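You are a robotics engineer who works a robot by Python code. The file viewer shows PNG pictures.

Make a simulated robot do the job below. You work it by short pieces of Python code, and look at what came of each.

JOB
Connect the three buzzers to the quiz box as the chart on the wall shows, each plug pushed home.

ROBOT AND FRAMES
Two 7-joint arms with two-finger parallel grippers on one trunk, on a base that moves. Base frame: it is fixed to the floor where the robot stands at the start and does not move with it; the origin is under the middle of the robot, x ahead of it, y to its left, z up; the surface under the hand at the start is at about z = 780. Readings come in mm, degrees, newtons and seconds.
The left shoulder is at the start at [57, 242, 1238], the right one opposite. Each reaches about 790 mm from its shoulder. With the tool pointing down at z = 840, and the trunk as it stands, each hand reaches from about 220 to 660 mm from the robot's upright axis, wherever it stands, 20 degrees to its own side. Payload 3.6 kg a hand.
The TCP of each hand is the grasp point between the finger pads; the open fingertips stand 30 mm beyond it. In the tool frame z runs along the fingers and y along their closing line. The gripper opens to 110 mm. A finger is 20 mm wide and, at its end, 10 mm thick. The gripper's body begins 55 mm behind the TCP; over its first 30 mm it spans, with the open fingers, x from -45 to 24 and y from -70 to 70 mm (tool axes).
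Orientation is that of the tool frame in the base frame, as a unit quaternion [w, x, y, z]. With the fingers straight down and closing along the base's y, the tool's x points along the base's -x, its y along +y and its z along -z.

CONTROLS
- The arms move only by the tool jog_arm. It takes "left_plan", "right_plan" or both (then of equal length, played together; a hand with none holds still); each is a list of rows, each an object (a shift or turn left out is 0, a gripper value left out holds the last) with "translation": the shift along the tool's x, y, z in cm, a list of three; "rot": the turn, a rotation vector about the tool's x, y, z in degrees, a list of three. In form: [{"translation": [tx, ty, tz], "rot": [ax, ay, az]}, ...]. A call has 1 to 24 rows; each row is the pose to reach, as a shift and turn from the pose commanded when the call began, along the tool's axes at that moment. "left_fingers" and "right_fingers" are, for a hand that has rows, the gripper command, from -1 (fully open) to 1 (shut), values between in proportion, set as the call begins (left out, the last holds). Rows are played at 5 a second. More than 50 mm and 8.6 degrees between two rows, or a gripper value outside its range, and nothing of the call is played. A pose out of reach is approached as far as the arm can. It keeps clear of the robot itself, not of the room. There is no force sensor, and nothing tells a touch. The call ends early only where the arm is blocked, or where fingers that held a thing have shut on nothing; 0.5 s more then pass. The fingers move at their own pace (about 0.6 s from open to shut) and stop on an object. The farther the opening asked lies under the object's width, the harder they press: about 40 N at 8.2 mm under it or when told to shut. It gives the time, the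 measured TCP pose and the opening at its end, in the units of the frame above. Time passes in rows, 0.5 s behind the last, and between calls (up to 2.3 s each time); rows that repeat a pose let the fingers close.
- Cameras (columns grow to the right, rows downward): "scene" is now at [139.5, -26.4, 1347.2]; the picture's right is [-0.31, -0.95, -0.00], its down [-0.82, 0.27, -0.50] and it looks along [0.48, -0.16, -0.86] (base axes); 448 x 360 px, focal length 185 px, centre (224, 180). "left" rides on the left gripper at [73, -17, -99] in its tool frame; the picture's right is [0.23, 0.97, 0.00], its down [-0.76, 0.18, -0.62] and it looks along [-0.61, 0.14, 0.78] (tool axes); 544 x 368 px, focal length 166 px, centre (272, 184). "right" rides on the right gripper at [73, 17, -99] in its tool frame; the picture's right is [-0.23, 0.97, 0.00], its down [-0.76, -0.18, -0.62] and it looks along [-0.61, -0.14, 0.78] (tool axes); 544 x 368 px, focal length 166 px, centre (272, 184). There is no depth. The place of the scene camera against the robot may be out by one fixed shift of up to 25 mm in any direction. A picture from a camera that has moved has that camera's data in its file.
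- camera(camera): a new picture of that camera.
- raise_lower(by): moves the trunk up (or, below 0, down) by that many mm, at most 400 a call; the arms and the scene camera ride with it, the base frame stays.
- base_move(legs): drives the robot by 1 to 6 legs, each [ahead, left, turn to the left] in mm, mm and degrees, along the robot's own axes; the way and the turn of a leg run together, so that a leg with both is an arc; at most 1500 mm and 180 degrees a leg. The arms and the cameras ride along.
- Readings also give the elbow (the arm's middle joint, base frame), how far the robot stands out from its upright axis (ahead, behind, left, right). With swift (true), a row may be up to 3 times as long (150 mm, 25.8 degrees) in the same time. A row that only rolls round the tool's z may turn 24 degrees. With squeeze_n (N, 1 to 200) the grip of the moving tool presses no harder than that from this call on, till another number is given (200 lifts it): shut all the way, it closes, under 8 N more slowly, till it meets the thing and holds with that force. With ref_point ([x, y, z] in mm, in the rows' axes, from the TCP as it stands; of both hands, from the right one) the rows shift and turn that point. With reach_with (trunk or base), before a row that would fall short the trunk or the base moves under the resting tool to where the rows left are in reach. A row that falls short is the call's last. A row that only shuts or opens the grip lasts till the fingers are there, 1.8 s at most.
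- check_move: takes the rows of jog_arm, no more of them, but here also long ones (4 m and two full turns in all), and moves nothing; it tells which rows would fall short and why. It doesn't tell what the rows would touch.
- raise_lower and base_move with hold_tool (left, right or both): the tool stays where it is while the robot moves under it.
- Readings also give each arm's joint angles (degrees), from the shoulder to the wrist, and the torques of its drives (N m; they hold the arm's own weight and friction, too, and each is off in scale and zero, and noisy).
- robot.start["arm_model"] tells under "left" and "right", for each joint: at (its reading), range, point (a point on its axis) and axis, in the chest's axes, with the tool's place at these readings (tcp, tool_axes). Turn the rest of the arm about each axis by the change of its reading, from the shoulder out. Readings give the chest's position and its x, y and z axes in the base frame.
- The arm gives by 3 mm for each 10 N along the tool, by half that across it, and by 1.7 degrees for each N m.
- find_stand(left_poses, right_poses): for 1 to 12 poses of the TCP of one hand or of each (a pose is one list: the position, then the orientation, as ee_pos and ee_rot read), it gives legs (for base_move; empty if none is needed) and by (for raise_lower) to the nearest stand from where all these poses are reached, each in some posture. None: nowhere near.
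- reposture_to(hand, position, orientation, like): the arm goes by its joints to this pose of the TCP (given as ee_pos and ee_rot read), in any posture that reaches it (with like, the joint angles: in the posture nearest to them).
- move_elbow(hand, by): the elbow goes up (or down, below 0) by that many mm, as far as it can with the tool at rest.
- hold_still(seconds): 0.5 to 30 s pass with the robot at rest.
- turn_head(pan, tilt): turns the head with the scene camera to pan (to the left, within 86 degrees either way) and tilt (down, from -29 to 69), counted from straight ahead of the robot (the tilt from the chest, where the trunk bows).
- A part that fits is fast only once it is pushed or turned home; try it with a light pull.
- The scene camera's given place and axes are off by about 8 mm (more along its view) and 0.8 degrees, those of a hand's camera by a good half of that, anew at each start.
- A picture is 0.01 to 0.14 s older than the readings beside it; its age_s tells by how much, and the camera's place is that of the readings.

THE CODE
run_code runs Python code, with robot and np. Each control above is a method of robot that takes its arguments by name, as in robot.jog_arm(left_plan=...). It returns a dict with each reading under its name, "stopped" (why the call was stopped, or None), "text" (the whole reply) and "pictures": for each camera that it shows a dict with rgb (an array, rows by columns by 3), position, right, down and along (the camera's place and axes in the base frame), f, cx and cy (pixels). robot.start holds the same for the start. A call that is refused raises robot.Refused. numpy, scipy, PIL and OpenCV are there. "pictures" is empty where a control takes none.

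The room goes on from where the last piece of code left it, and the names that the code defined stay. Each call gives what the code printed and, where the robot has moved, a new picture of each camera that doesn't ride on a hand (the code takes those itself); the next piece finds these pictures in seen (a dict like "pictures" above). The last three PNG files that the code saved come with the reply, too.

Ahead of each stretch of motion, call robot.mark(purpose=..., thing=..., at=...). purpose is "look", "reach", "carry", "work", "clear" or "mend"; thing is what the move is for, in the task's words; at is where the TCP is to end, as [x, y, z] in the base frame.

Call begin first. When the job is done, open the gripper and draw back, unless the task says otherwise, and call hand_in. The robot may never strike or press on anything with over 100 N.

Request:
begin()

```text
The code runs in /workdir/runs/start0.
time: 0.0
left_ee_pos: [411.2, -33.0, 1111.4]
left_ee_rot: [0.0, -0.001, 1.0, 0.001]
left_width: 110.0
left_joint angles: [112.9, 7.1, -97.5, 94.3, -104.7, 100.8, -125.9]
left_joint torques: [14.61, 2.22, 8.91, -0.34, -0.13, 0.13, -0.05]
left_elbow: [358.2, 253.8, 1324.2]
right_ee_pos: [266.8, -392.0, 1104.1]
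right_ee_rot: [0.0, -0.001, 1.0, 0.0]
right_width: 109.9
right_joint angles: [24.0, 127.6, -25.0, 139.3, -87.1, 73.3, -171.2]
right_joint torques: [3.22, 8.76, 4.8, -2.6, 0.01, 0.07, 0.06]
right_elbow: [28.8, -497.3, 1417.8]
trunk travel left (down, up): [-353.0, 410.0]
robot x, y, heading: [-0.9, 2.3, -0.1]
stands out: [470.0, 270.0, 310.0, 574.0]
chest position: [38.3, 0.4, 1238.8]
chest axes: [[0.9945, 0.0, -0.1044], [0.0, 1.0, 0.0002], [0.1044, -0.0002, 0.9945]]
head pan, tilt: [-18.0, 59.8]
at 0 s; pictures: scene
```

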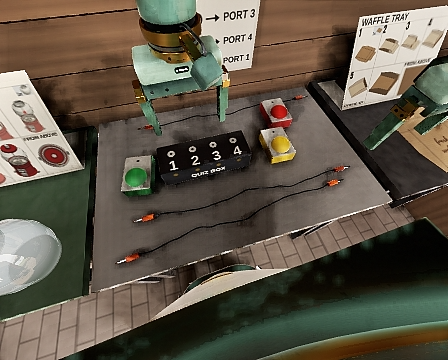

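```python
from PIL import Image
import json
print({k:(v if k not in('pictures',) else list(v)) for k,v in robot.start.items()})
def save(p,name,s=3,crop=None):
    im=Image.fromarray(np.asarray(p['rgb']).astype(np.uint8))
    if crop: im=im.crop(crop)
    im=im.resize((int(im.width*s),int(im.height*s)),Image.LANCZOS); im.save(name)
P={}
for c in ['scene','left','right']:
    r=robot.camera(camera=c)
    p=r['pictures'][c]; P[c]=p
    print(c,{k:v for k,v in p.items() if k!='rgb'})
    save(p,c+'.png',3)
```

```text
{'stopped': None, 'text': 'time: 0.0\nleft_ee_pos: [411.2, -33.0, 1111.4]\nleft_ee_rot: [0.0, -0.001, 1.0, 0.001]\nleft_width: 110.0\nleft_joint angles: [112.9, 7.1, -97.5, 94.3, -104.7, 100.8, -125.9]\nleft_joint torques: [14.61, 2.22, 8.91, -0.34, -0.13, 0.13, -0.05]\nleft_elbow: [358.2, 253.8, 1324.2]\nright_ee_pos: [266.8, -392.0, 1104.1]\nright_ee_rot: [0.0, -0.001, 1.0, 0.0]\nright_width: 109.9\nright_joint angles: [24.0, 127.6, -25.0, 139.3, -87.1, 73.3, -171.2]\nright_joint torques: [3.22, 8.76, 4.8, -2.6, 0.01, 0.07, 0.06]\nright_elbow: [28.8, -497.3, 1417.8]\ntrunk travel left (down, up): [-353.0, 410.0]\nrobot x, y, heading: [-0.9, 2.3, -0.1]\nstands out: [470.0, 270.0, 310.0, 574.0]\nchest position: [38.3, 0.4, 1238.8]\nchest axes: [[0.9945, 0.0, -0.1044], [0.0, 1.0, 0.0002], [0.1044, -0.0002, 0.9945]]\nhead pan, tilt: [-18.0, 59.8]', 'time': 0.0, 'left_ee_pos': [411.2, -33.0, 1111.4], 'left_ee_rot': [0.0, -0.001, 1.0, 0.001], 'left_width': 110.0, 'left_joint angles': [112.9, 7.1, -97.5, 94.3, -104.7, 100.8, -125.9], 'left_joint torques': [14.61, 2.22, 8.91, -0.34, -0.13, 0.13, -0.05], 'left_elbow': [358.2, 253.8, 1324.2], 'right_ee_pos': [266.8, -392.0, 1104.1], 'right_ee_rot': [0.0, -0.001, 1.0, 0.0], 'right_width': 109.9, 'right_joint angles':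 [24.0, 127.6, -25.0, 139.3, -87.1, 73.3, -171.2], 'right_joint torques': [3.22, 8.76, 4.8, -2.6, 0.01, 0.07, 0.06], 'right_elbow': [28.8, -497.3, 1417.8], 'trunk travel left (down, up)': [-353.0, 410.0], 'robot x, y, heading': [-0.9, 2.3, -0.1], 'stands out': [470.0, 270.0, 310.0, 574.0], 'chest position': [38.3, 0.4, 1238.8], 'chest axes': [[0.9945, 0.0, -0.1044], [0.0, 1.0, 0.0002], [0.1044, -0.0002, 0.9945]], 'head pan, tilt': [-18.0, 59.8], 'pictures': ['scene', 'right', 'left'], 'arm_model': {'left': {'at': [112.86, 7.14, -97.45, 94.28, -104.72, 100.8, -125.9], 'range': [[-66.0, 170.0], [-23.0, 147.0], [-147.0, 147.0], [2.0, 144.0], [-164.0, 164.0], [-164.0, 164.0], [-172.0, 172.0]], 'point': [[19.5, 173.9, 0.2], [19.5, 241.9, 0.2], [105.1, 253.6, 36.3], [309.5, 252.0, 118.5], [345.2, 162.2, 120.3], [363.9, -31.7, 100.7], [369.6, -31.7, 46.0]], 'axis': [[0.0, -1.0, 0.0002], [-0.3888, 0.0002, 0.9213], [-0.9142, -0.1243, -0.3858], [0.3707, 0.1285, -0.9198], [-0.0953, 0.9904, 0.1], [0.6445, 0.5094, 0.5702], [-0.1041, 0.0003, 0.9946]], 'slides': [False, False, False, False, False, False, False], 'tcp': [383.6, -31.8, -88.3], 'tool_axes': [[-0.9946, -0.0022, -0.1041], [-0.0022, 1.0, -0.0005], [0.1041, -0.0003, -0.9946]]}, 'right': {'at': [23.96, 127.64, -24.97, 139.32, -87.14, 73.34, -171.16], 'range': [[-66.0, 170.0], [-23.0, 147.0], [-147.0, 147.0], [2.0, 144.0], [-164.0, 164.0], [-164.0, 164.0], [-172.0, 172.0]], 'point': [[19.5, -173.4, 0.3], [19.5, -241.5, 0.3], [-3.8, -315.6, 52.5], [-29.9, -496.0, 176.3], [62.0, -476.9, 153.0], [222.0, -392.2, 78.2], [227.7, -392.3, 23.5]], 'axis': [[0.0, -1.0, 0.0002], [-0.9137, -0.0001, -0.4065], [-0.2483, -0.7917, 0.5582], [0.0939, 0.5538, 0.8273], [0.8168, 0.4323, -0.3821], [-0.0798, 0.8556, -0.5115], [0.1044, -0.0003, -0.9945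]], 'slides': [False, False, False, False, False, False, False], 'tcp': [241.8, -392.3, -110.7], 'tool_axes': [[-0.9945, 0.0004, -0.1044], [0.0004, 1.0, -0.0002], [0.1044, -0.0003, -0.9945]]}}}
scene {'position': array([ 139.5,  -26.4, 1347.2]), 'right': array([-3.086e-01, -9.512e-01, -1.000e-04]), 'down': array([-0.8222,  0.2668, -0.5028]), 'along': array([ 0.4783, -0.1551, -0.8644]), 'f': 184.9, 'cx': 224.0, 'cy': 180.0, 'age_s': 0.109}
left {'position': array([ 338.6,  -49.3, 1209.9]), 'right': array([-2.287e-01,  9.735e-01,  3.000e-04]), 'down': array([0.762 , 0.1787, 0.6226]), 'along': array([ 0.6059,  0.1426, -0.7826]), 'f': 166.4, 'cx': 272.0, 'cy': 184.0, 'age_s': 0.116}
right {'position': array([ 195. , -375.9, 1203.2]), 'right': array([ 2.272e-01,  9.739e-01, -4.000e-04]), 'down': array([ 0.7622, -0.1776,  0.6225]), 'along': array([ 0.6062, -0.1417, -0.7826]), 'f': 166.4, 'cx': 272.0, 'cy': 184.0, 'age_s': 0.115}
at 0 s; pictures: scene.png, left.png, right.png
```

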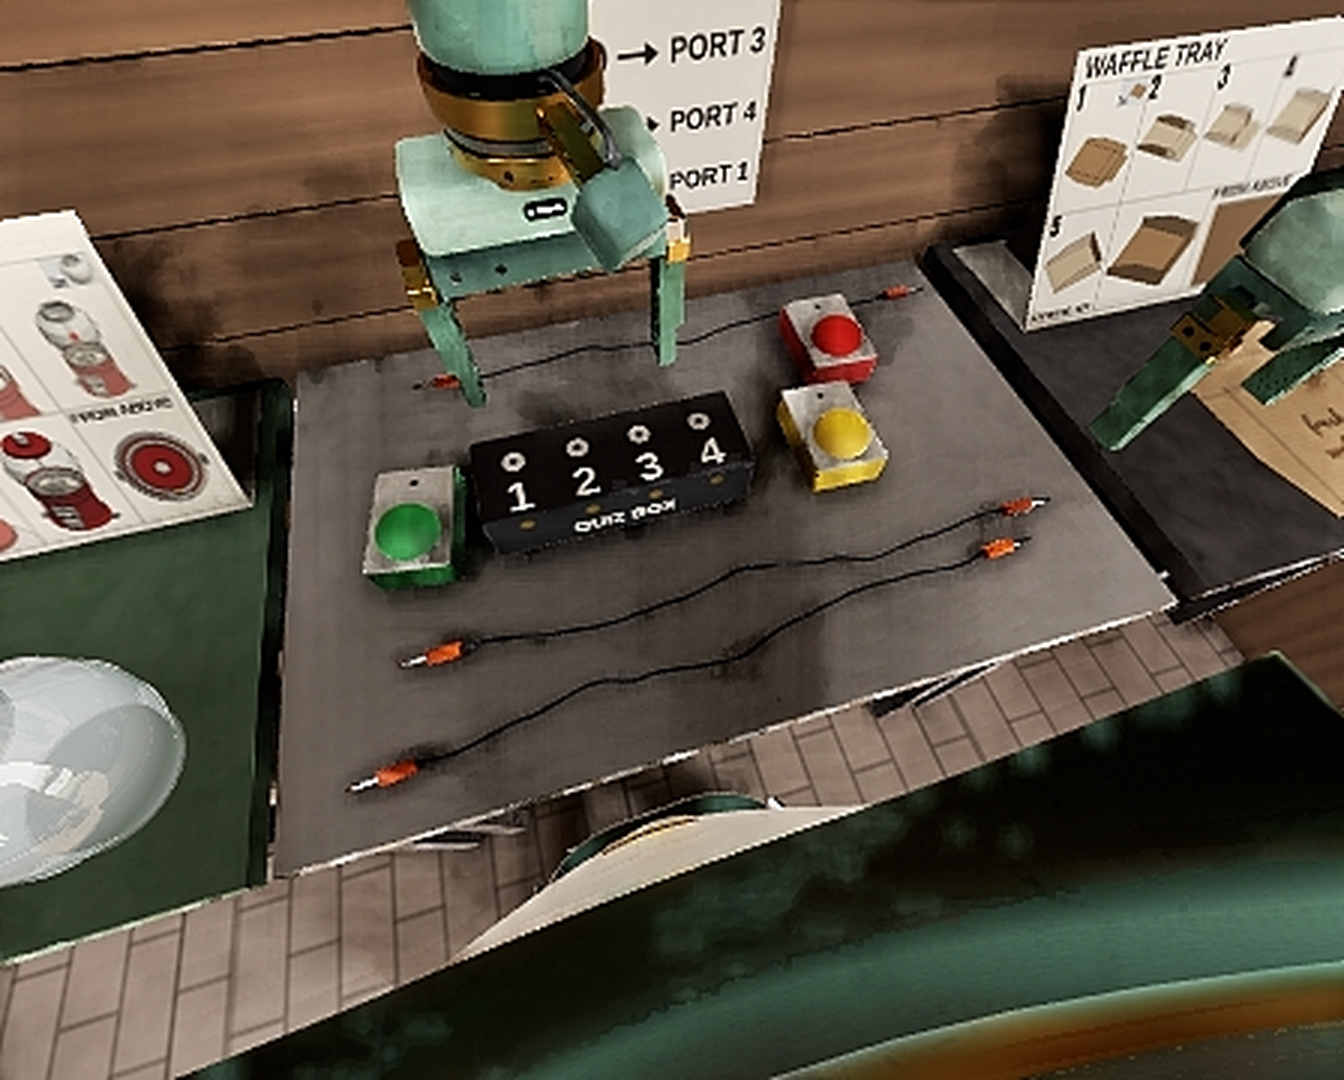

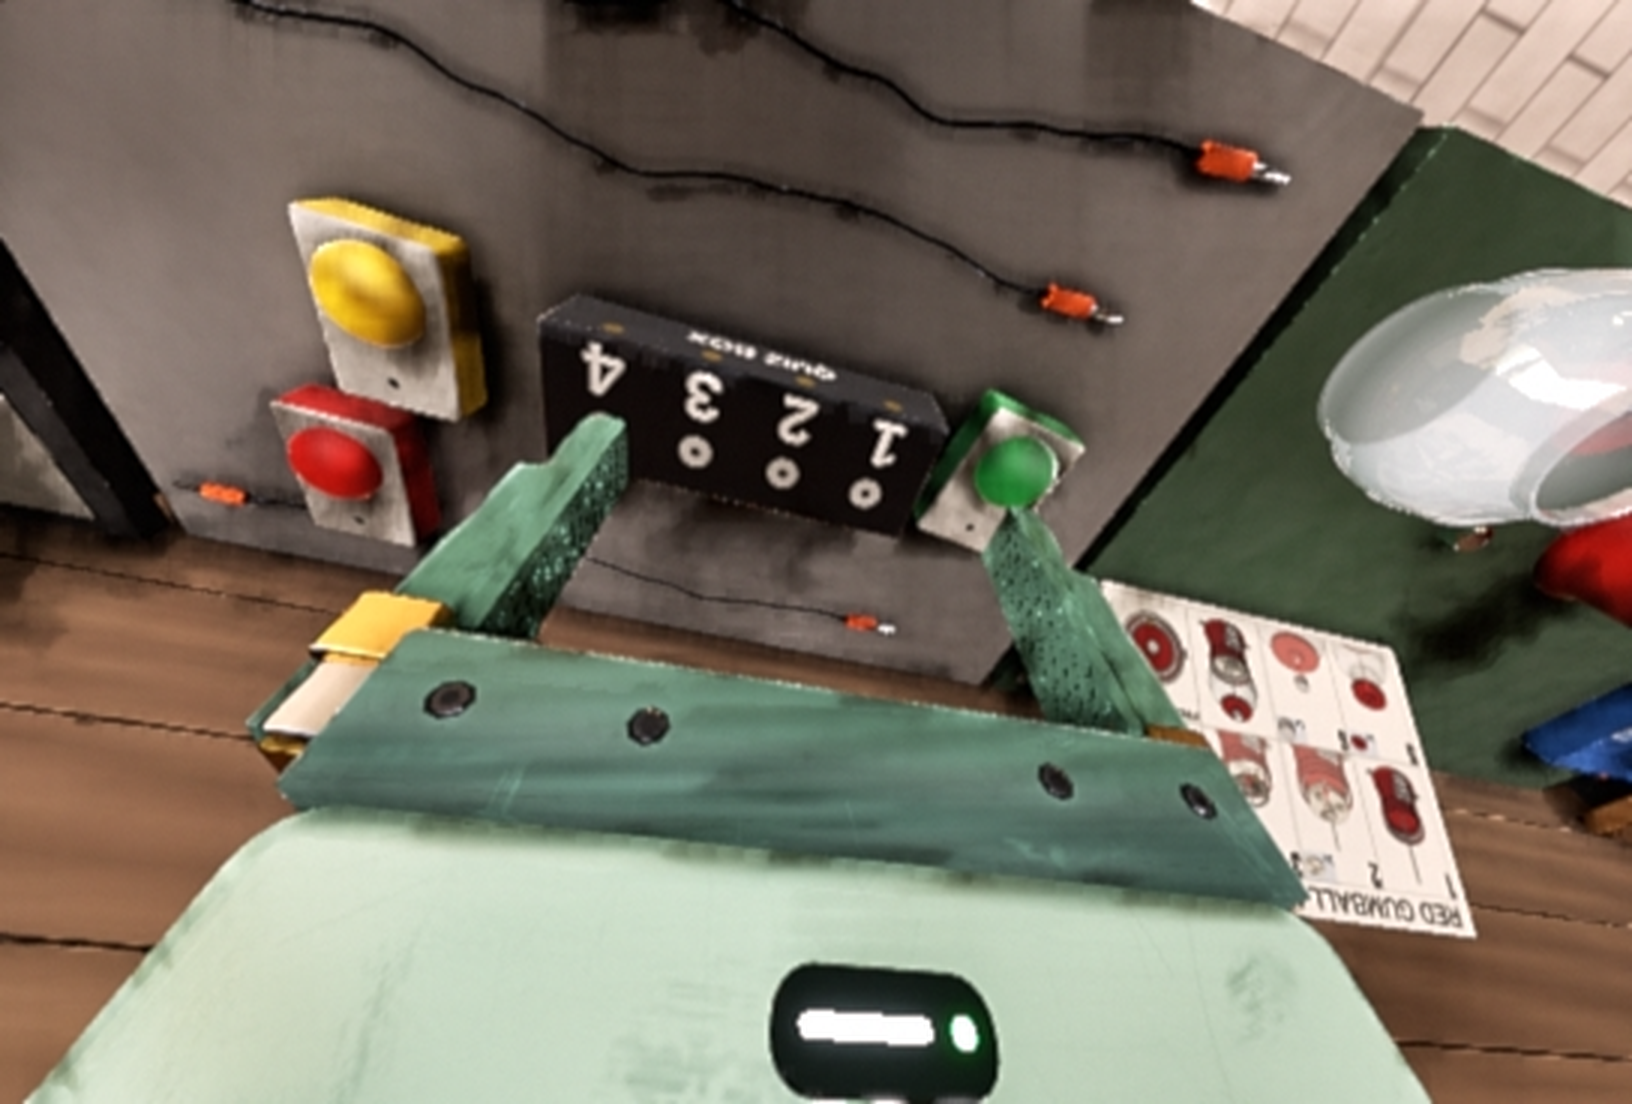

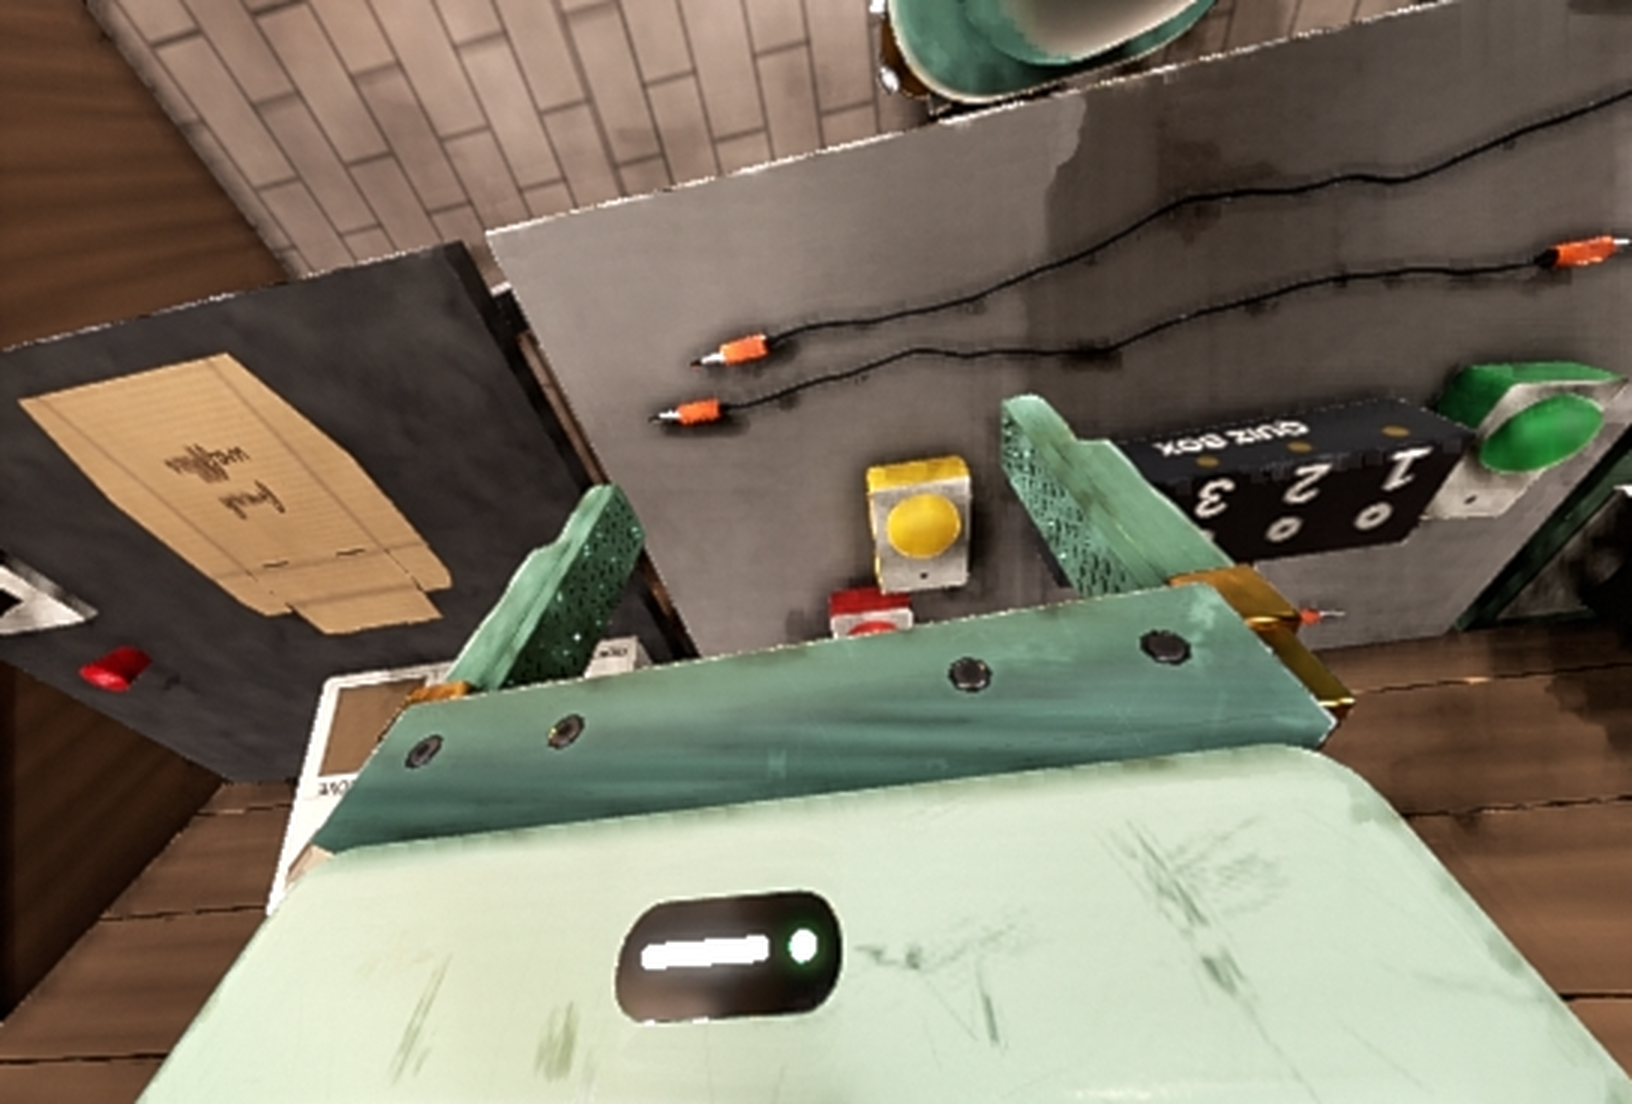

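```python
from scipy.spatial.transform import Rotation as Rot, Slerp
np.set_printoptions(precision=1,suppress=True)
def ray(p,u,v):
    d=np.array(p['along'])+np.array(p['right'])*(u-p['cx'])/p['f']+np.array(p['down'])*(v-p['cy'])/p['f']
    return np.array(p['position'],float), d/np.linalg.norm(d)
def onz(p,u,v,z):
    o,d=ray(p,u,v); return o+d*(z-o[2])/d[2]
def proj(p,X):
    d=np.array(X,float)-np.array(p['position']); z=d@p['along']
    return np.stack([p['cx']+p['f']*(d@p['right'])/z, p['cy']+p['f']*(d@p['down'])/z],-1)
def tri(obs):
    A=np.zeros((3,3));b=np.zeros(3)
    for p,u,v in obs:
        o,d=ray(p,u,v); M=np.eye(3)-np.outer(d,d); A+=M;b+=M@o
    X=np.linalg.solve(A,b)
    return X,[proj(p,X)-np.array([u,v]) for p,u,v in obs]
P0=dict(P)
feat={
'p1':dict(scene=(513,461),left=(865,493),right=(1373,516)),
'p2':dict(scene=(577,447),left=(782,472),right=(1281,530)),
'p3':dict(scene=(639,433),left=(695,451)),
'gs':dict(scene=(413,483),left=(970,526),right=(1470,499)),
'ys':dict(scene=(821,395),left=(393,383),right=(923,575)),
'rs':dict(scene=(818,306),left=(360,519)),
'A_L':dict(scene=(397,773),left=(1228,161)),
'B_L':dict(scene=(444,653),left=(1069,300),right=(1585,251)),
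'C_L':dict(scene=(444,381),left=(861,623),right=(1308,617)),
'A_R':dict(scene=(998,547),right=(744,349)),
'B_R':dict(scene=(1017,506),right=(699,411)),
'C_R':dict(scene=(896,292),left=(222,494)),
}
for k,f in feat.items():
    X,r=tri([(P0[c],u/3,v/3) for c,(u,v) in f.items()]); print(k,X,r)
for n,uv in dict(tFL=(272,878),tFR=(1176,600),tBR=(915,262),tBL=(298,372)).items(): print(n,onz(P0['scene'],uv[0]/3,uv[1]/3,780))
save(P0['scene'],'a.png',8,(180,0,290,90))
save(P0['left'],'b.png',10,(330,30,450,120))
save(P0['right'],'c.png',10,(200,90,300,160))
```

```text
p1 [541.3  29.3 862.5] [array([-1.3,  4.3]), array([-4. ,  0.1]), array([2.3, 4. ])]
p2 [540.4 -40.3 860.1] [array([-1.5,  4.4]), array([-4.4,  0.5]), array([1.8, 3.5])]
p3 [486.7 -96.5 942.1] [array([-3.2,  0.4]), array([-5.1, -1.8])]
gs [571.2 143.3 831.4] [array([-0.7,  4.1]), array([-3.3,  0.1]), array([2.9, 3.9])]
ys [ 551.3 -347.6  828.8] [array([-2.2,  4.8]), array([-5.7,  0.7]), array([0.1, 3.4])]
rs [ 700.6 -412.   837.9] [array([-2.1,  3.8]), array([-6.2,  3.5])]
A_L [281.7 187.4 826.1] [array([-2.5, -0.7]), array([-2.2, -2.9])]
B_L [378.1 143.8 800.2] [array([-1.7,  3.3]), array([-4.4, -1.2]), array([2.1, 4.3])]
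C_L [757.5  98.4 795.5] [array([0. , 4.5]), array([-1.7,  0.7]), array([1.6, 3.8])]
A_R [ 301.1 -451.8  825.2] [array([1.7, 2.7]), array([1.7, 4.4])]
B_R [ 339.2 -502.3  825.1] [array([1.5, 2.8]), array([1.6, 4.3])]
C_R [ 735.6 -569.4  799.8] [array([-1.7,  3.7]), array([-5.9,  3.7])]
tFL [236.3 309.5 780. ]
tFR [ 206.8 -637.8  780. ]
tBR [ 838.9 -679.8  780. ]
tBL [884.6 296.6 780. ]
at 0 s; pictures: a.png, b.png, c.png
```

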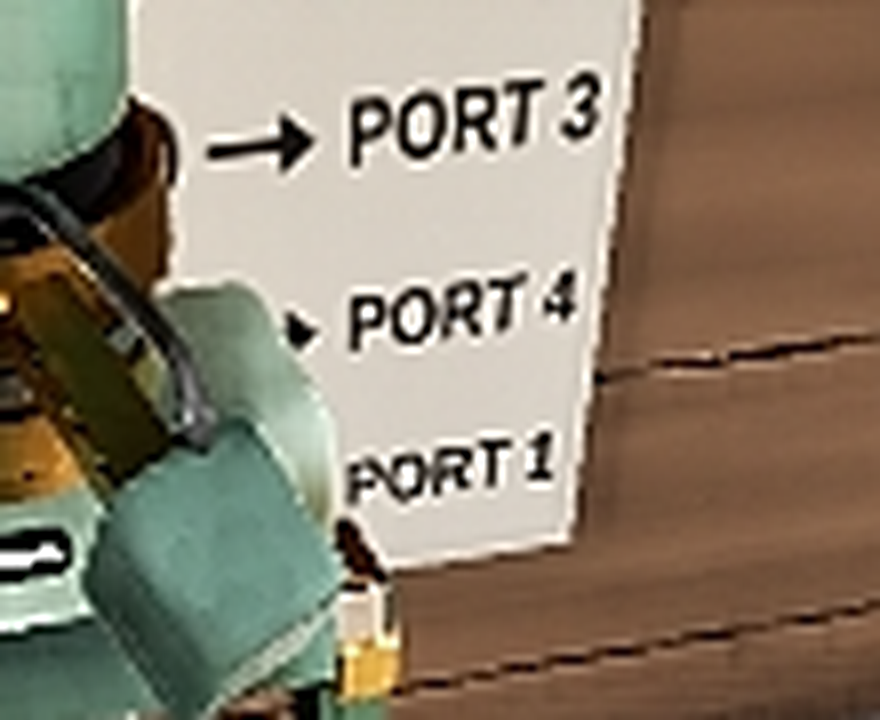

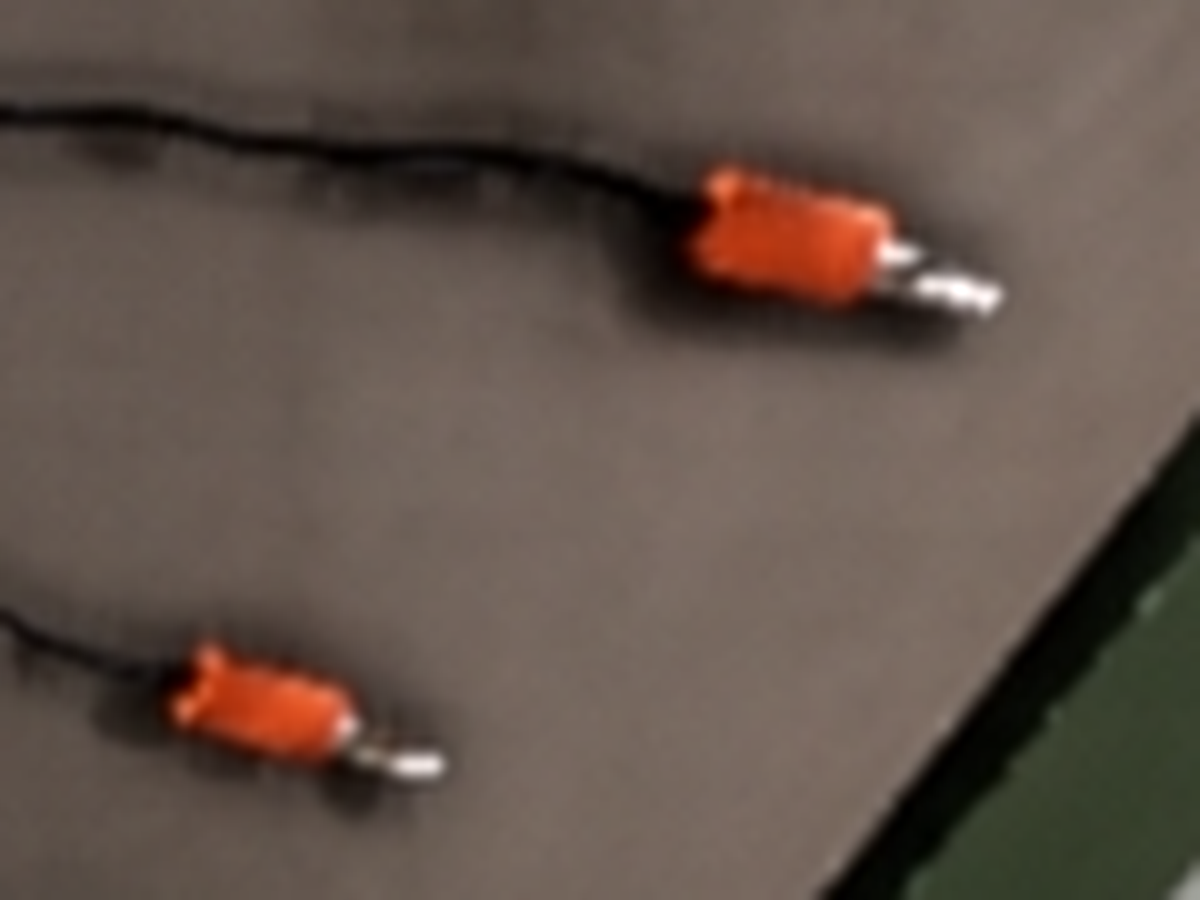

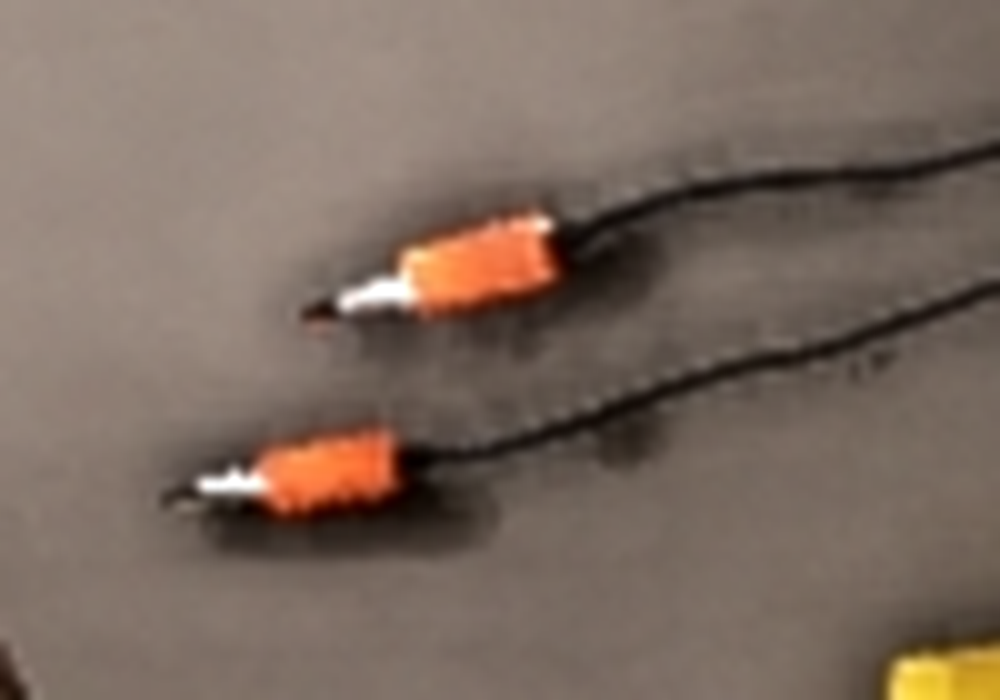

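```python
K=np.array([0,0,1.])
def q2R(q): return Rot.from_quat([q[1],q[2],q[3],q[0]]).as_matrix()
def R2q(R):
    q=Rot.from_matrix(R).as_quat(); return [float(q[3]),float(q[0]),float(q[1]),float(q[2])]
def hdir(yaw): return np.array([np.cos(np.radians(yaw)),np.sin(np.radians(yaw)),0])
def Rpick(yaw,a):
    d=hdir(yaw);s,c=np.sin(np.radians(a)),np.cos(np.radians(a))
    z=d*s-K*c;x=d*c+K*s;return np.stack([x,np.cross(z,x),z],1)
def Rins(yaw,a):
    h=hdir(yaw);s,c=np.sin(np.radians(a)),np.cos(np.radians(a))
    z=-K*s+h*c;x=-K*c-h*s;return np.stack([x,np.cross(z,x),z],1)
def pose(p,R): return [float(v) for v in p]+R2q(R)
plugs=dict(A_L=(290,205,790),B_L=(385,148,790),C_L=(757,100,790),A_R=(312,-475,790),B_R=(352,-525,790),C_R=(745,-578,790))
for a in (45,55):
  for k,c in plugs.items():
    hand='left' if k[-1]=='L' else 'right'
    R=Rpick(90 if hand=='left' else -90,a); p=np.array(c)-R[:,2]*22
    r=robot.find_stand(**{hand+'_poses':[pose(p,R)]})
    print(a,k,r['text'])
print(r)
```

```text
45 A_L legs: []
by: 0.0
45 B_L legs: []
by: -100.0
45 C_L legs: [[75.0, 0.0, 0.0], [0.0, 0.0, -60.0]]
by: -100.0
45 A_R legs: []
by: 0.0
45 B_R legs: []
by: 0.0
45 C_R legs: [[75.0, -225.0, 0.0], [0.0, 0.0, 60.0]]
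by: -100.0
55 A_L legs: []
by: 0.0
55 B_L legs: []
by: -100.0
55 C_L legs: [[75.0, -75.0, 0.0], [0.0, 0.0, -60.0]]
by: -100.0
55 A_R legs: []
by: 0.0
55 B_R legs: []
by: 0.0
55 C_R legs: [[75.0, -300.0, 0.0], [0.0, 0.0, 60.0]]
by: -100.0
{'stopped': None, 'text': 'legs: [[75.0, -300.0, 0.0], [0.0, 0.0, 60.0]]\nby: -100.0', 'legs': [[75.0, -300.0, 0.0], [0.0, 0.0, 60.0]], 'by': -100.0, 'pictures': {}}
at 0 s; pictures: scene
```

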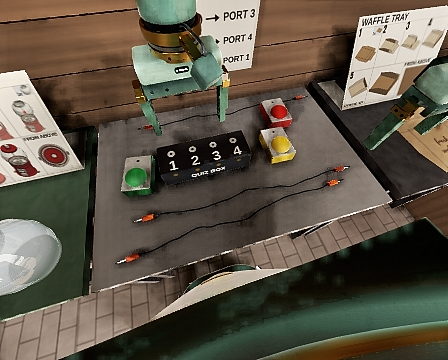

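```python
from scipy.optimize import least_squares
AM=robot.start['arm_model']
def fk(hand,q,allpts=False):
    m=AM[hand];R=np.eye(3);t=np.zeros(3);pts=[]
    for i in range(7):
        ax=np.array(m['axis'][i]);ax/=np.linalg.norm(ax);p=np.array(m['point'][i])
        pts.append(R@p+t)
        Ri=Rot.from_rotvec(ax*np.radians(q[i]-m['at'][i])).as_matrix()
        t=t+R@(p-Ri@p);R=R@Ri
    pos=R@np.array(m['tcp'])+t;Rt=R@np.array(m['tool_axes']).T
    return (pos,Rt,np.array(pts)) if allpts else (pos,Rt)
S=robot.start
Rc=np.array(S['chest axes']).T;pc=np.array(S['chest position'])
for h in('left','right'):
    p,R,pts=fk(h,S[h+'_joint angles'],True);print(Rc@p+pc,(Rc@R).round(2),(pts@Rc.T+pc))
def pk(k,a):
    R=Rpick(90 if k[-1]=='L' else -90,a); return pose(np.array(plugs[k])-R[:,2]*22,R)
for a in (45,55):
  for h in('left','right'):
    for ks in (['C_L'],['C_R'],['C_L','C_R']):
        print(a,h,ks,robot.find_stand(**{h+'_poses':[pk(k,a) for k in ks]})['text'].replace('\n',' '))
def rows_to(p0,R0,poses):
    return [dict(translation=[float(v) for v in R0.T@(np.array(p)-p0)/10],rot=[float(v) for v in np.degrees(Rot.from_matrix(R0.T@R).as_rotvec())]) for p,R in poses]
for h,k in (('left','C_L'),('right','C_L'),('right','C_R'),('left','B_L'),('left','A_L')):
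    x=pk(k,50)
    r=robot.check_move(**{h+'_plan':rows_to(np.array(S[h+'_ee_pos']),q2R(S[h+'_ee_rot']),[(x[:3],q2R(x[3:]))])})
    print(h,k,r['text'])
print(r)
```

```text
[ 410.4  -31.4 1110.8] [[-1. -0. -0.]
 [-0.  1.  0.]
 [ 0.  0. -1.]] [[  57.7  174.3 1237. ]
 [  57.7  242.3 1237. ]
 [ 146.6  253.9 1264. ]
 [ 358.4  252.2 1324.6]
 [ 394.   162.3 1322.5]
 [ 410.5  -31.5 1300.8]
 [ 410.4  -31.5 1245.9]]
[ 267.4 -391.8 1103.4] [[-1.  0.  0.]
 [ 0.  1.  0.]
 [-0.  0. -1.]] [[  57.7 -173.  1237. ]
 [  57.7 -241.1 1237. ]
 [  40.  -315.3 1291.3]
 [  26.9 -495.8 1416.9]
 [ 115.9 -476.7 1384.2]
 [ 267.3 -392.  1293.3]
 [ 267.3 -392.  1238.3]]
45 left ['C_L'] legs: [[75.0, 0.0, 0.0], [0.0, 0.0, -60.0]] by: -100.0
45 left ['C_R'] legs: [[75.0, -300.0, 0.0], [0.0, 0.0, -60.0]] by: -100.0
45 left ['C_L', 'C_R'] legs: [[75.0, -225.0, 0.0], [0.0, 0.0, -60.0]] by: -100.0
45 right ['C_L'] legs: [[75.0, 0.0, 0.0], [0.0, 0.0, 60.0]] by: -100.0
45 right ['C_R'] legs: [[75.0, -225.0, 0.0], [0.0, 0.0, 60.0]] by: -100.0
45 right ['C_L', 'C_R'] legs: [[75.0, -150.0, 0.0], [0.0, 0.0, 60.0]] by: -100.0
55 left ['C_L'] legs: [[75.0, -75.0, 0.0], [0.0, 0.0, -60.0]] by: -100.0
55 left ['C_R'] legs: [[75.0, -300.0, 0.0], [0.0, 0.0, -60.0]] by: -100.0
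55 left ['C_L', 'C_R'] legs: [[75.0, -225.0, 0.0], [0.0, 0.0, -60.0]] by: -100.0
55 right ['C_L'] legs: [[75.0, 0.0, 0.0], [0.0, 0.0, 60.0]] by: -100.0
55 right ['C_R'] legs: [[75.0, -300.0, 0.0], [0.0, 0.0, 60.0]] by: -100.0
55 right ['C_L', 'C_R'] legs: [[75.0, -150.0, 0.0], [0.0, 0.0, 60.0]] by: -100.0
left C_L left hand would fall short: row 1 (row 1: joint 7 at its end (1 is at the shoulder); short by 360.0 mm and 76.0 degrees; no clear posture reaches the last pose from here; it does with the base 71.0 mm ahead and -71.0 to the left and the trunk moved by -300.0; with reach_with the robot looks for a place from which the rows are in reach)
right C_L right hand would fall short: row 1 (row 1: joint 1, 2 at its end (1 is at the shoulder); short by 415.0 mm and 56.0 degrees; the last pose is in reach with the trunk moved by -350.0 mm; with reach_with the robot looks for a place from which the rows are in reach)
right C_R right hand would fall short: row 1 (row 1: joint 7 at its end (1 is at the shoulder); short by 564.0 mm and 96.0 degrees; the last pose is in reach with the trunk moved by -300.0 mm; with reach_with the robot looks for a place from which the rows are in reach)
left B_L left hand would fall short: row 1 (row 1: joint 7 at its end (1 is at the shoulder); short by 181.0 mm and 52.0 degrees; another posture of the arm reaches the last pose; with reach_with the robot looks for a place from which the rows are in reach)
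left A_L left hand would fall short: row 1 (row 1: joint 3, 7 at its end (1 is at the shoulder); short by 108.0 mm and 28.0 degrees; another posture of the arm reaches the last pose; with reach_with the robot looks for a place from which the rows are in reach)
{'stopped': None, 'text': 'left hand would fall short: row 1 (row 1: joint 3, 7 at its end (1 is at the shoulder); short by 108.0 mm and 28.0 degrees; another posture of the arm reaches the last pose; with reach_with the robot looks for a place from which the rows are in reach)', 'left hand would fall short': 'row 1 (row 1: joint 3, 7 at its end (1 is at the shoulder); short by 108.0 mm and 28.0 degrees; another posture of the arm reaches the last pose; with reach_with the robot looks for a place from which the rows are in reach)', 'pictures': {}}
at 0 s; pictures: scene
```

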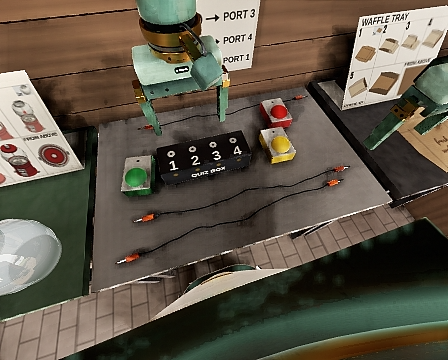

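```python
def rodr(ax,a):
    c,s=np.cos(a),np.sin(a);x,y,z=ax
    return np.array([[c+x*x*(1-c),x*y*(1-c)-z*s,x*z*(1-c)+y*s],[y*x*(1-c)+z*s,c+y*y*(1-c),y*z*(1-c)-x*s],[z*x*(1-c)-y*s,z*y*(1-c)+x*s,c+z*z*(1-c)]])
MM={h:dict(ax=np.array(AM[h]['axis'])/np.linalg.norm(AM[h]['axis'],axis=1)[:,None],pt=np.array(AM[h]['point']),at=np.array(AM[h]['at']),rg=np.array(AM[h]['range']),tcp=np.array(AM[h]['tcp']),R=Rot.from_matrix(np.array(AM[h]['tool_axes']).T).as_matrix()) for h in AM}
def fkj(h,q):
    m=MM[h];R=np.eye(3);t=np.zeros(3);pts=[];axs=[]
    for i in range(7):
        p=m['pt'][i];pts.append(R@p+t);axs.append(R@m['ax'][i])
        Ri=rodr(m['ax'][i],np.radians(q[i]-m['at'][i]));t=t+R@(p-Ri@p);R=R@Ri
    return R@m['tcp']+t,R@m['R'],np.array(pts),np.array(axs)
def ik(h,ch,p,R,q0,it=60,center=0.05):
    pc,Rc=ch;pt=Rc.T@(np.array(p)-pc);Rt=Rc.T@R;q=np.array(q0,float);rg=MM[h]['rg'];mid=rg.mean(1);half=(rg[:,1]-rg[:,0])/2
    for k in range(it):
        a,B,pts,axs=fkj(h,q)
        e=np.r_[(pt-a)/300,Rot.from_matrix(Rt@B.T).as_rotvec()]
        J=np.vstack([np.cross(axs,a-pts).T/300,axs.T])
        Ji=J.T@np.linalg.inv(J@J.T+1e-3*np.eye(6))
        dq=Ji@e
        if k<it-8: dq+=(np.eye(7)-Ji@J)@(-center*((q-mid)/half)**5*3)
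        n=np.abs(dq).max()
        if n>0.4:dq*=0.4/n
        q=np.clip(q+np.degrees(dq),rg[:,0],rg[:,1])
    a,B,pts,axs=fkj(h,q)
    err=np.linalg.norm(pt-a)+300*np.linalg.norm(Rot.from_matrix(Rt@B.T).as_rotvec())
    return q,err,np.minimum(q-rg[:,0],rg[:,1]-q).min(),Rc@pts[3]+pc
def chest_at(x,y,hd,dz):
    Rz=rodr(K,np.radians(hd));return Rz@pc+np.array([x,y,dz]),Rz@Rc
rng=np.random.default_rng(0)
def sols(h,ch,p,R,n=25):
    out=[]
    for i in range(n):
        rg=MM[h]['rg'];q,e,m,el=ik(h,ch,p,R,rng.uniform(rg[:,0],rg[:,1]),80)
        if e<2 and not any(np.abs(q-o[0]).max()<25 for o in out): out.append((q,m,el))
    return sorted(out,key=lambda o:-o[1])
import time;t0=time.time()
a=50
for st in [(75,-200,45,-120),(75,-200,60,-100)]:
    ch=chest_at(*st);print(st)
    for k in('C_R','C_L'):
        x=pk(k,a)
        for o in sols('right',ch,x[:3],q2R(x[3:])): print(' ',k,o[0],round(o[1]),o[2])
    for nm,s in(('red',(700,-412,830)),('p3',(540,-110,855))):
      for yaw in(0,45,90):
        R=Rins(yaw,a);p=np.array(s)+K*22-R[:,2]*22
        for o in sols('right',ch,p,R,12)[:3]: print(' ',nm,yaw,o[0],round(o[1]),o[2])
print(time.time()-t0)
```

```text
(75, -200, 45, -120)
  C_R [  26.8   86.3  -54.    77.7   89.9 -109.9   -8.6] 54 [ 527.7 -526.4 1082.2]
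  C_R [  -3.9   81.5  -16.1   77.6   86.2 -116.7   -8.8] 47 [ 516.6 -534.1 1059. ]
  C_R [  72.1   86.9 -102.8   77.7   91.6 -106.6   -8.6] 44 [ 533.  -521.4 1092.7]
  C_R [ 34.8  18.7  62.9  77.6  85.5 100.7  31.3] 42 [ 480.5 -311.4  871.8]
  C_R [  35.3   18.4   63.4   77.7  -33.1 -100.1  -87. ] 41 [ 481.1 -309.3  872.4]
  C_R [  59.3   12.7   89.2   77.7  -74.3  -68.1 -104.6] 36 [ 524.  -229.   939.3]
  C_R [ -51.8  112.8   -7.1   77.6 -118.7   78.3  123.2] 14 [ 571.9 -452.7 1155.3]
  C_R [  75.4   86.8 -106.4   77.7 -155.7  106.3  103.9] 8 [ 533.4 -520.9 1093.4]
  C_R [  44.4   86.8  -73.2   77.7 -158.9  108.5  101.9] 5 [ 530.  -524.3 1086.8]
  C_R [111.4  39.5 146.6  77.7 140.  -41.8 -35.1] 0 [ 597.1 -317.2 1154.9]
  C_L [ 75.8  37.  -89.7  46.8 -56.7  41.6 -76.5] 45 [ 579.6 -268.8 1025.1]
  C_L [ 62.   33.1 -52.6  46.8 -95.9  55.3 -71.8] 45 [ 560.8 -268.8  978.7]
  C_L [ 59.   30.8 -42.5  46.8 106.2 -59.8 139.3] 33 [ 553.4 -264.3  966.7]
  C_L [ 83.8  -6.6 110.3  46.9 -17.6 -85.6  98.1] 16 [ 495.1 -108.7 1040.8]
  C_L [ 72.8  -7.8  82.2  46.9   9.1 -93.3 111.7] 15 [ 481.3 -115.5  997.4]
  C_L [  78.2   -7.8   95.9   46.8  123.    90.2 -128.2] 15 [ 486.7 -109.8 1018.6]
  C_L [  94.2   29.3 -142.8   46.9 -146.4  -37.3   90.9] 4 [ 581.3 -228.9 1085.3]
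  red 0 [ -22.4   30.1   50.7  130.    62.  -104.2   59.8] 14 [ 335.3 -529.8  881. ]
  red 0 [ 68.2  -4.6  95.7 130.  118.8 112.5  69.1] 14 [ 484.2 -137.6  968.2]
  red 0 [  31.2   -0.6   72.5  130.    42.1 -127.8   10.3] 14 [ 403.4 -247.4  838.2]
  red 45 [-24.9  33.2  63.3 113.4  99.3 -99.1   2.2] 31 [ 341.2 -547.6  898.6]
  red 45 [ -33.6   36.9   62.4  113.5 -132.5   88.3  128.8] 31 [ 335.4 -575.   928.4]
  red 45 [ 40.9 121.8 -85.9 113.5   8.4   9.7  79. ] 25 [ 429.1 -583.4 1232.8]
  red 90 [ 57.6 110.  -89.   86.  -41.2  64.8  59.5] 37 [ 457.  -587.8 1166.5]
  red 90 [  3.5 115.6 -63.1  85.9  -1.3  62.9  32.5] 31 [ 505.8 -523.9 1227.7]
  red 90 [ -27.2   52.6   56.9   85.9  134.8 -114.8  -36.4] 29 [ 415.5 -571.8  965.9]
  p3 0 [  81.6   48.9  -93.9  140.   155.5  156.9 -117.5] 4 [ 594.2 -327.2 1058.7]
  p3 0 [ 123.5   32.2 -139.1  140.  -154.1  104.4  -58.5] 4 [ 571.7 -256.7 1224. ]
  p3 0 [   9.8  -16.6  -10.4  140.     2.9 -137.9   72.9] 4 [ 254.  -229.1  822. ]
  p3 90 [ 13.7  88.2 -25.  136.3  85.  -46.   16.8] 8 [ 527.1 -529.3 1098.9]
  p3 90 [-25.  136.2 -11.1 136.3 119.8  14.8 -30. ] 8 [ 539.7 -387.6 1292. ]
  p3 90 [  -1.3   52.1    8.5  136.3 -138.3   91.1  143.1] 8 [ 465.6 -502.2  926.6]
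(75, -200, 60, -100)
  C_R [   4.    29.1   71.3   78.3   -0.9 -112.4  -71.6] 52 [ 465.4 -358.3  877.8]
  C_R [ 21.8  25.7  84.4  78.3 -28.6 -94.8 -91.6] 49 [ 490.6 -285.6  879.5]
  C_R [25.  25.5 86.8 78.3 92.5 91.3 31.1] 49 [ 496.4 -273.8  883.2]
  C_R [ 11.2 100.6 -76.6  78.3  98.1 -70.5 -14.2] 46 [ 584.7 -423.  1167.3]
  C_R [ 47.5  27.4 103.6  78.3  79.2  65.5  33. ] 43 [ 543.6 -207.9  934.7]
  C_R [  50.9  100.8 -106.    78.3   93.3  -79.8  -13.3] 41 [ 568.8 -450.4 1153.4]
  C_R [ -15.1   36.7   58.4   78.3   30.4 -124.9  -47.3] 39 [ 456.5 -434.7  912.2]
  C_R [  25.4  100.3  -87.1   78.3 -124.9   73.8  125.1] 39 [ 579.2 -433.3 1162.9]
  C_R [ 82.5  41.5 127.   78.3  32.1  27.2  63.8] 20 [ 610.9 -202.5 1069.1]
  C_R [ 154.4  137.6 -127.9   78.3  136.   126.7   54.7] 9 [ 461.  -468.3  944.5]
  C_L [ 52.4  61.8 -63.7  66.5 -68.9  36.4 -66.9] 64 [ 606.3 -287.3 1028.9]
  C_L [ 36.8  54.4 -32.5  66.5 -95.1  49.6 -64.1] 64 [ 584.8 -288.2  982.8]
  C_L [ 68.6  63.5 -90.3  66.5 -44.9  29.2 -76.4] 57 [ 616.6 -276.9 1060.8]
  C_L [ 44.8  59.4 -49.9  66.5 121.2 -41.5 136.8] 35 [ 598.5 -289.8 1010.1]
  C_L [  85.1   61.6 -117.7   66.5  -13.7   25.4  -95. ] 29 [ 622.5 -258.4 1091.5]
  C_L [ 30.1  36.    3.5  66.5  90.2 -74.1 146.8] 25 [ 537.5 -251.2  919.7]
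  C_L [  68.7   -0.1   90.6   66.4  129.3  109.  -139.2] 23 [476.  -44.9 993.6]
  C_L [  97.8   56.1 -142.4   66.5 -145.2  -27.3   74.8] 5 [ 623.1 -231.1 1119.8]
  red 0 [ 74.3  22.5 114.5 128.7 116.9 115.2  48.1] 15 [ 564.4 -122.7 1023.1]
  red 0 [-15.8 128.6 -79.8 128.7 129.9  56.6   0.6] 15 [ 573.6 -342.  1295.1]
  red 0 [ -32.8  131.3  -73.1  128.7  -20.   -65.2 -134.4] 15 [ 592.8 -291.1 1275.9]
  red 45 [ 111.9   53.6  109.   109.3  -31.4 -112.  -116.1] 35 [ 624.  -266.5 1172.4]
  red 45 [ -31.6   18.4   85.   109.2  104.5 -103.9   -8. ] 34 [ 335.4 -483.5  908.3]
  red 45 [ -19.2  121.6  -90.4  109.3  -64.7  -74.7 -138.5] 25 [ 585.4 -360.2 1262.5]
  red 90 [129.3  64.5 104.4  81.7  39.5 107.8 -22.8] 41 [ 614.6 -335.1 1190.6]
  red 90 [   0.1  113.9  -96.3   81.8 -109.5  -82.  -133.7] 33 [ 573.3 -413.  1236.9]
  red 90 [ -40.7   37.4   79.4   81.7  137.3 -123.4  -40.8] 25 [ 414.7 -518.7  975.1]
  p3 90 [-29.3  32.5  42.9 142.6  99.7 -97.5   7.6] 1 [ 408.  -473.9  918.5]
  p3 90 [ -31.5   34.5   42.9  142.6 -137.6   93.9  130.7] 1 [ 413.5 -482.   929. ]
  p3 90 [ 38.8 115.3 -74.6 142.6  48.7 -13.2  34.4] 1 [ 541.4 -462.7 1231.7]
3.707150459289551
at 0 s; pictures: none, as the robot has not moved
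```

```python
import re
h='right'
for z in (950,):
  for x in range(560,960,20):
    R=Rins(0,45);w=np.array([x,-241,z]);p=w+R[:,2]*190
    r=robot.check_move(**{h+'_plan':rows_to(np.array(S[h+'_ee_pos']),q2R(S[h+'_ee_rot']),[(p,R)])})
    print(z,x,r['text'].split('degrees;')[-1][:140], '|',robot.find_stand(right_poses=[pose(p,R)])['text'].replace('\n',' '))
```

```text
950 560 every row is in reach | legs: [] by: -200.0
950 580 every row is in reach | legs: [] by: -200.0
950 600  the last pose is in reach with the trunk moved by -100.0 mm; with reach_with the robot looks for a place from which the rows are in reach) | legs: [] by: -200.0
950 620  the last pose is in reach with the trunk moved by -150.0 mm; with reach_with the robot looks for a place from which the rows are in reach) | legs: [] by: -300.0
950 640  the last pose is in reach with the trunk moved by -150.0 mm; with reach_with the robot looks for a place from which the rows are in reach) | legs: [] by: -300.0
950 660  the last pose is in reach with the trunk moved by -200.0 mm; with reach_with the robot looks for a place from which the rows are in reach) | legs: [] by: -300.0
950 680  the last pose is in reach with the trunk moved by -200.0 mm; with reach_with the robot looks for a place from which the rows are in reach) | legs: [[0.0, 0.0, 30.0]] by: -200.0
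950 700  the last pose is in reach with the trunk moved by -250.0 mm; with reach_with the robot looks for a place from which the rows are in reach) | legs: [[0.0, 0.0, 30.0]] by: -200.0
950 720  the last pose is in reach with the trunk moved by -300.0 mm; with reach_with the robot looks for a place from which the rows are in reach) | legs: [[75.0, -75.0, 0.0], [0.0, 0.0, 30.0]] by: -100.0
950 740  the last pose is in reach with the trunk moved by -350.0 mm; with reach_with the robot looks for a place from which the rows are in reach) | legs: [[75.0, -75.0, 0.0], [0.0, 0.0, 30.0]] by: -100.0
950 760  the last pose is in reach with the trunk moved by -300.0 mm; with reach_with the robot looks for a place from which the rows are in reach) | legs: [[75.0, -75.0, 0.0], [0.0, 0.0, 60.0]] by: -100.0
950 780  the last pose is in reach with the trunk moved by -300.0 mm; with reach_with the robot looks for a place from which the rows are in reach) | legs: [[75.0, -150.0, 0.0], [0.0, 0.0, 60.0]] by: -100.0
950 800  the last pose is in reach with the trunk moved by -350.0 mm; with reach_with the robot looks for a place from which the rows are in reach) | legs: [[75.0, -150.0, 0.0], [0.0, 0.0, 60.0]] by: -100.0
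950 820  no clear posture reaches the last pose from here; it does with the base 100.0 mm ahead and 0.0 to the left and the trunk moved by -300.0; w | legs: [[75.0, -150.0, 0.0], [0.0, 0.0, 60.0]] by: -100.0
950 840  no clear posture reaches the last pose from here; it does with the base 200.0 mm ahead and 0.0 to the left and the trunk moved by -150.0; w | legs: [[75.0, -150.0, 0.0], [0.0, 0.0, 60.0]] by: -100.0
950 860  no clear posture reaches the last pose from here; it does with the base 200.0 mm ahead and 0.0 to the left and the trunk moved by -300.0; w | legs: [[75.0, -150.0, 0.0], [0.0, 0.0, 60.0]] by: -100.0
950 880  no clear posture reaches the last pose from here; it does with the base 200.0 mm ahead and 0.0 to the left and the trunk moved by -300.0; w | legs: None by: None
950 900  no clear posture reaches the last pose from here; it does with the base 200.0 mm ahead and 0.0 to the left and the trunk moved by -300.0; w | legs: None by: None
950 920  no clear posture reaches the last pose from here; it does with the base 200.0 mm ahead and 0.0 to the left and the trunk moved by -300.0; w | legs: None by: None
950 940  no clear posture reaches the last pose from here; it does with the base 300.0 mm ahead and 0.0 to the left and the trunk moved by -150.0; w | legs: None by: None
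at 0 s; pictures: scene
```

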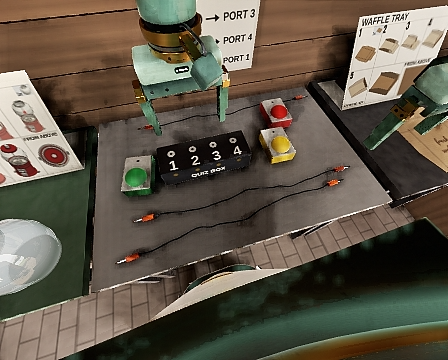

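```python
LOG=[]   # all pictures with readings
def snap(*cams,tag=''):
    out=[]
    for c in cams:
        r=robot.camera(camera=c);p=dict(r['pictures'][c]);p['cam']=c;p['tag']=tag;p['id']=len(LOG)
        p['st']={k:v for k,v in ST.items() if k not in('pictures','text','arm_model')}
        LOG.append(p);out.append(p);print('pic',p['id'],c,tag)
    return out[0] if len(out)==1 else out
ST=dict(S)
def upd(r):
    ST.update({k:v for k,v in r.items() if k!='pictures'})
    if r.get('stopped'): print('STOPPED',r['stopped'])
    return r
for c in('scene','left','right'):
    p=dict(P0[c]);p.update(cam=c,tag='start',id=len(LOG),st={k:v for k,v in ST.items() if k not in('pictures','text','arm_model')});LOG.append(p)
robot.mark(purpose='reach',thing='plug of the far lead, for the red buzzer',at=[745,-560,805])
r=upd(robot.raise_lower(by=-120));print(r['text'])
snap('scene','left','right',tag='lowered')
r=upd(robot.base_move(legs=[[40,-99,35]]));print(r['text'])
r=upd(robot.turn_head(pan=-45,tilt=42));print(r['text'])
ps=snap('scene','left','right',tag='stand1')
for p in ps: save(p,p['cam']+'.png',3)
```

```text
time: 2.1
left_ee_pos: [409.8, -33.6, 992.6]
left_ee_rot: [0.001, -0.001, 1.0, 0.001]
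left_width: 110.0
left_joint angles: [124.1, 7.3, -100.2, 102.4, -98.4, 94.3, -117.0]
left_joint torques: [12.9, 2.58, 8.03, -1.26, -0.25, -0.02, -0.11]
left_elbow: [389.5, 253.3, 1228.4]
right_ee_pos: [274.7, -393.1, 978.2]
right_ee_rot: [-0.018, 0.0, 1.0, -0.002]
right_width: 109.9
right_joint angles: [38.0, 127.7, -32.3, 143.5, -90.0, 76.9, -172.3]
right_joint torques: [1.88, 8.13, 4.4, -2.09, -0.06, -0.07, 0.09]
right_elbow: [42.0, -499.5, 1287.3]
trunk travel left (down, up): [-233.0, 530.0]
robot x, y, heading: [-1.0, 2.3, -0.1]
stands out: [473.0, 270.0, 311.0, 576.0]
chest position: [76.9, -1.0, 1121.0]
chest axes: [[0.9772, 0.0, -0.2125], [0.0001, 1.0, 0.0003], [0.2125, -0.0003, 0.9772]]
head pan, tilt: [-18.0, 59.8]
pic 3 scene lowered
pic 4 left lowered
pic 5 right lowered
time: 4.4
left_ee_pos: [418.8, 134.2, 990.5]
left_ee_rot: [0.0, -0.309, 0.951, 0.001]
left_width: 110.0
left_joint angles: [124.1, 7.3, -100.2, 102.4, -98.4, 94.3, -117.1]
left_joint torques: [13.36, 2.5, 8.38, -0.67, -0.15, 0.16, -0.08]
left_elbow: [231.0, 352.0, 1229.3]
right_ee_pos: [519.2, -238.3, 977.3]
right_ee_rot: [-0.017, -0.306, 0.952, -0.007]
right_width: 109.9
right_joint angles: [38.0, 127.6, -32.3, 143.5, -90.0, 76.9, -172.3]
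right_joint torques: [2.62, 9.1, 4.53, -2.12, 0.1, -0.01, -0.02]
right_elbow: [391.9, -461.0, 1289.2]
trunk travel left (down, up): [-234.0, 529.0]
robot x, y, heading: [63.5, -79.3, 35.9]
stands out: [474.0, 317.0, 311.0, 576.0]
chest position: [128.8, -36.0, 1119.6]
chest axes: [[0.7917, 0.5723, -0.2135], [-0.5858, 0.8105, 0.0003], [0.1732, 0.1248, 0.9769]]
head pan, tilt: [-18.0, 59.8]
time: 5.7
left_ee_pos: [418.5, 134.1, 990.6]
left_ee_rot: [0.0, -0.308, 0.951, 0.0]
left_width: 110.0
left_joint angles: [124.1, 7.3, -100.2, 102.4, -98.4, 94.3, -117.1]
left_joint torques: [13.26, 3.21, 8.28, -1.06, -0.25, 0.12, -0.1]
left_elbow: [231.0, 352.0, 1229.3]
right_ee_pos: [518.8, -238.5, 977.4]
right_ee_rot: [-0.017, -0.306, 0.952, -0.007]
right_width: 109.9
right_joint angles: [38.0, 127.6, -32.3, 143.5, -90.0, 76.9, -172.3]
right_joint torques: [2.3, 8.77, 4.47, -2.35, 0.04, 0.06, 0.0]
right_elbow: [391.9, -461.0, 1289.2]
trunk travel left (down, up): [-234.0, 529.0]
robot x, y, heading: [63.4, -79.2, 35.8]
stands out: [474.0, 317.0, 311.0, 576.0]
chest position: [128.4, -36.0, 1119.6]
chest axes: [[0.7921, 0.5719, -0.2133], [-0.5853, 0.8108, 0.0002], [0.173, 0.1247, 0.977]]
head pan, tilt: [-45.0, 42.0]
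pic 6 scene stand1
pic 7 left stand1
pic 8 right stand1
at 6 s; pictures: scene, scene.png, left.png, right.png
```

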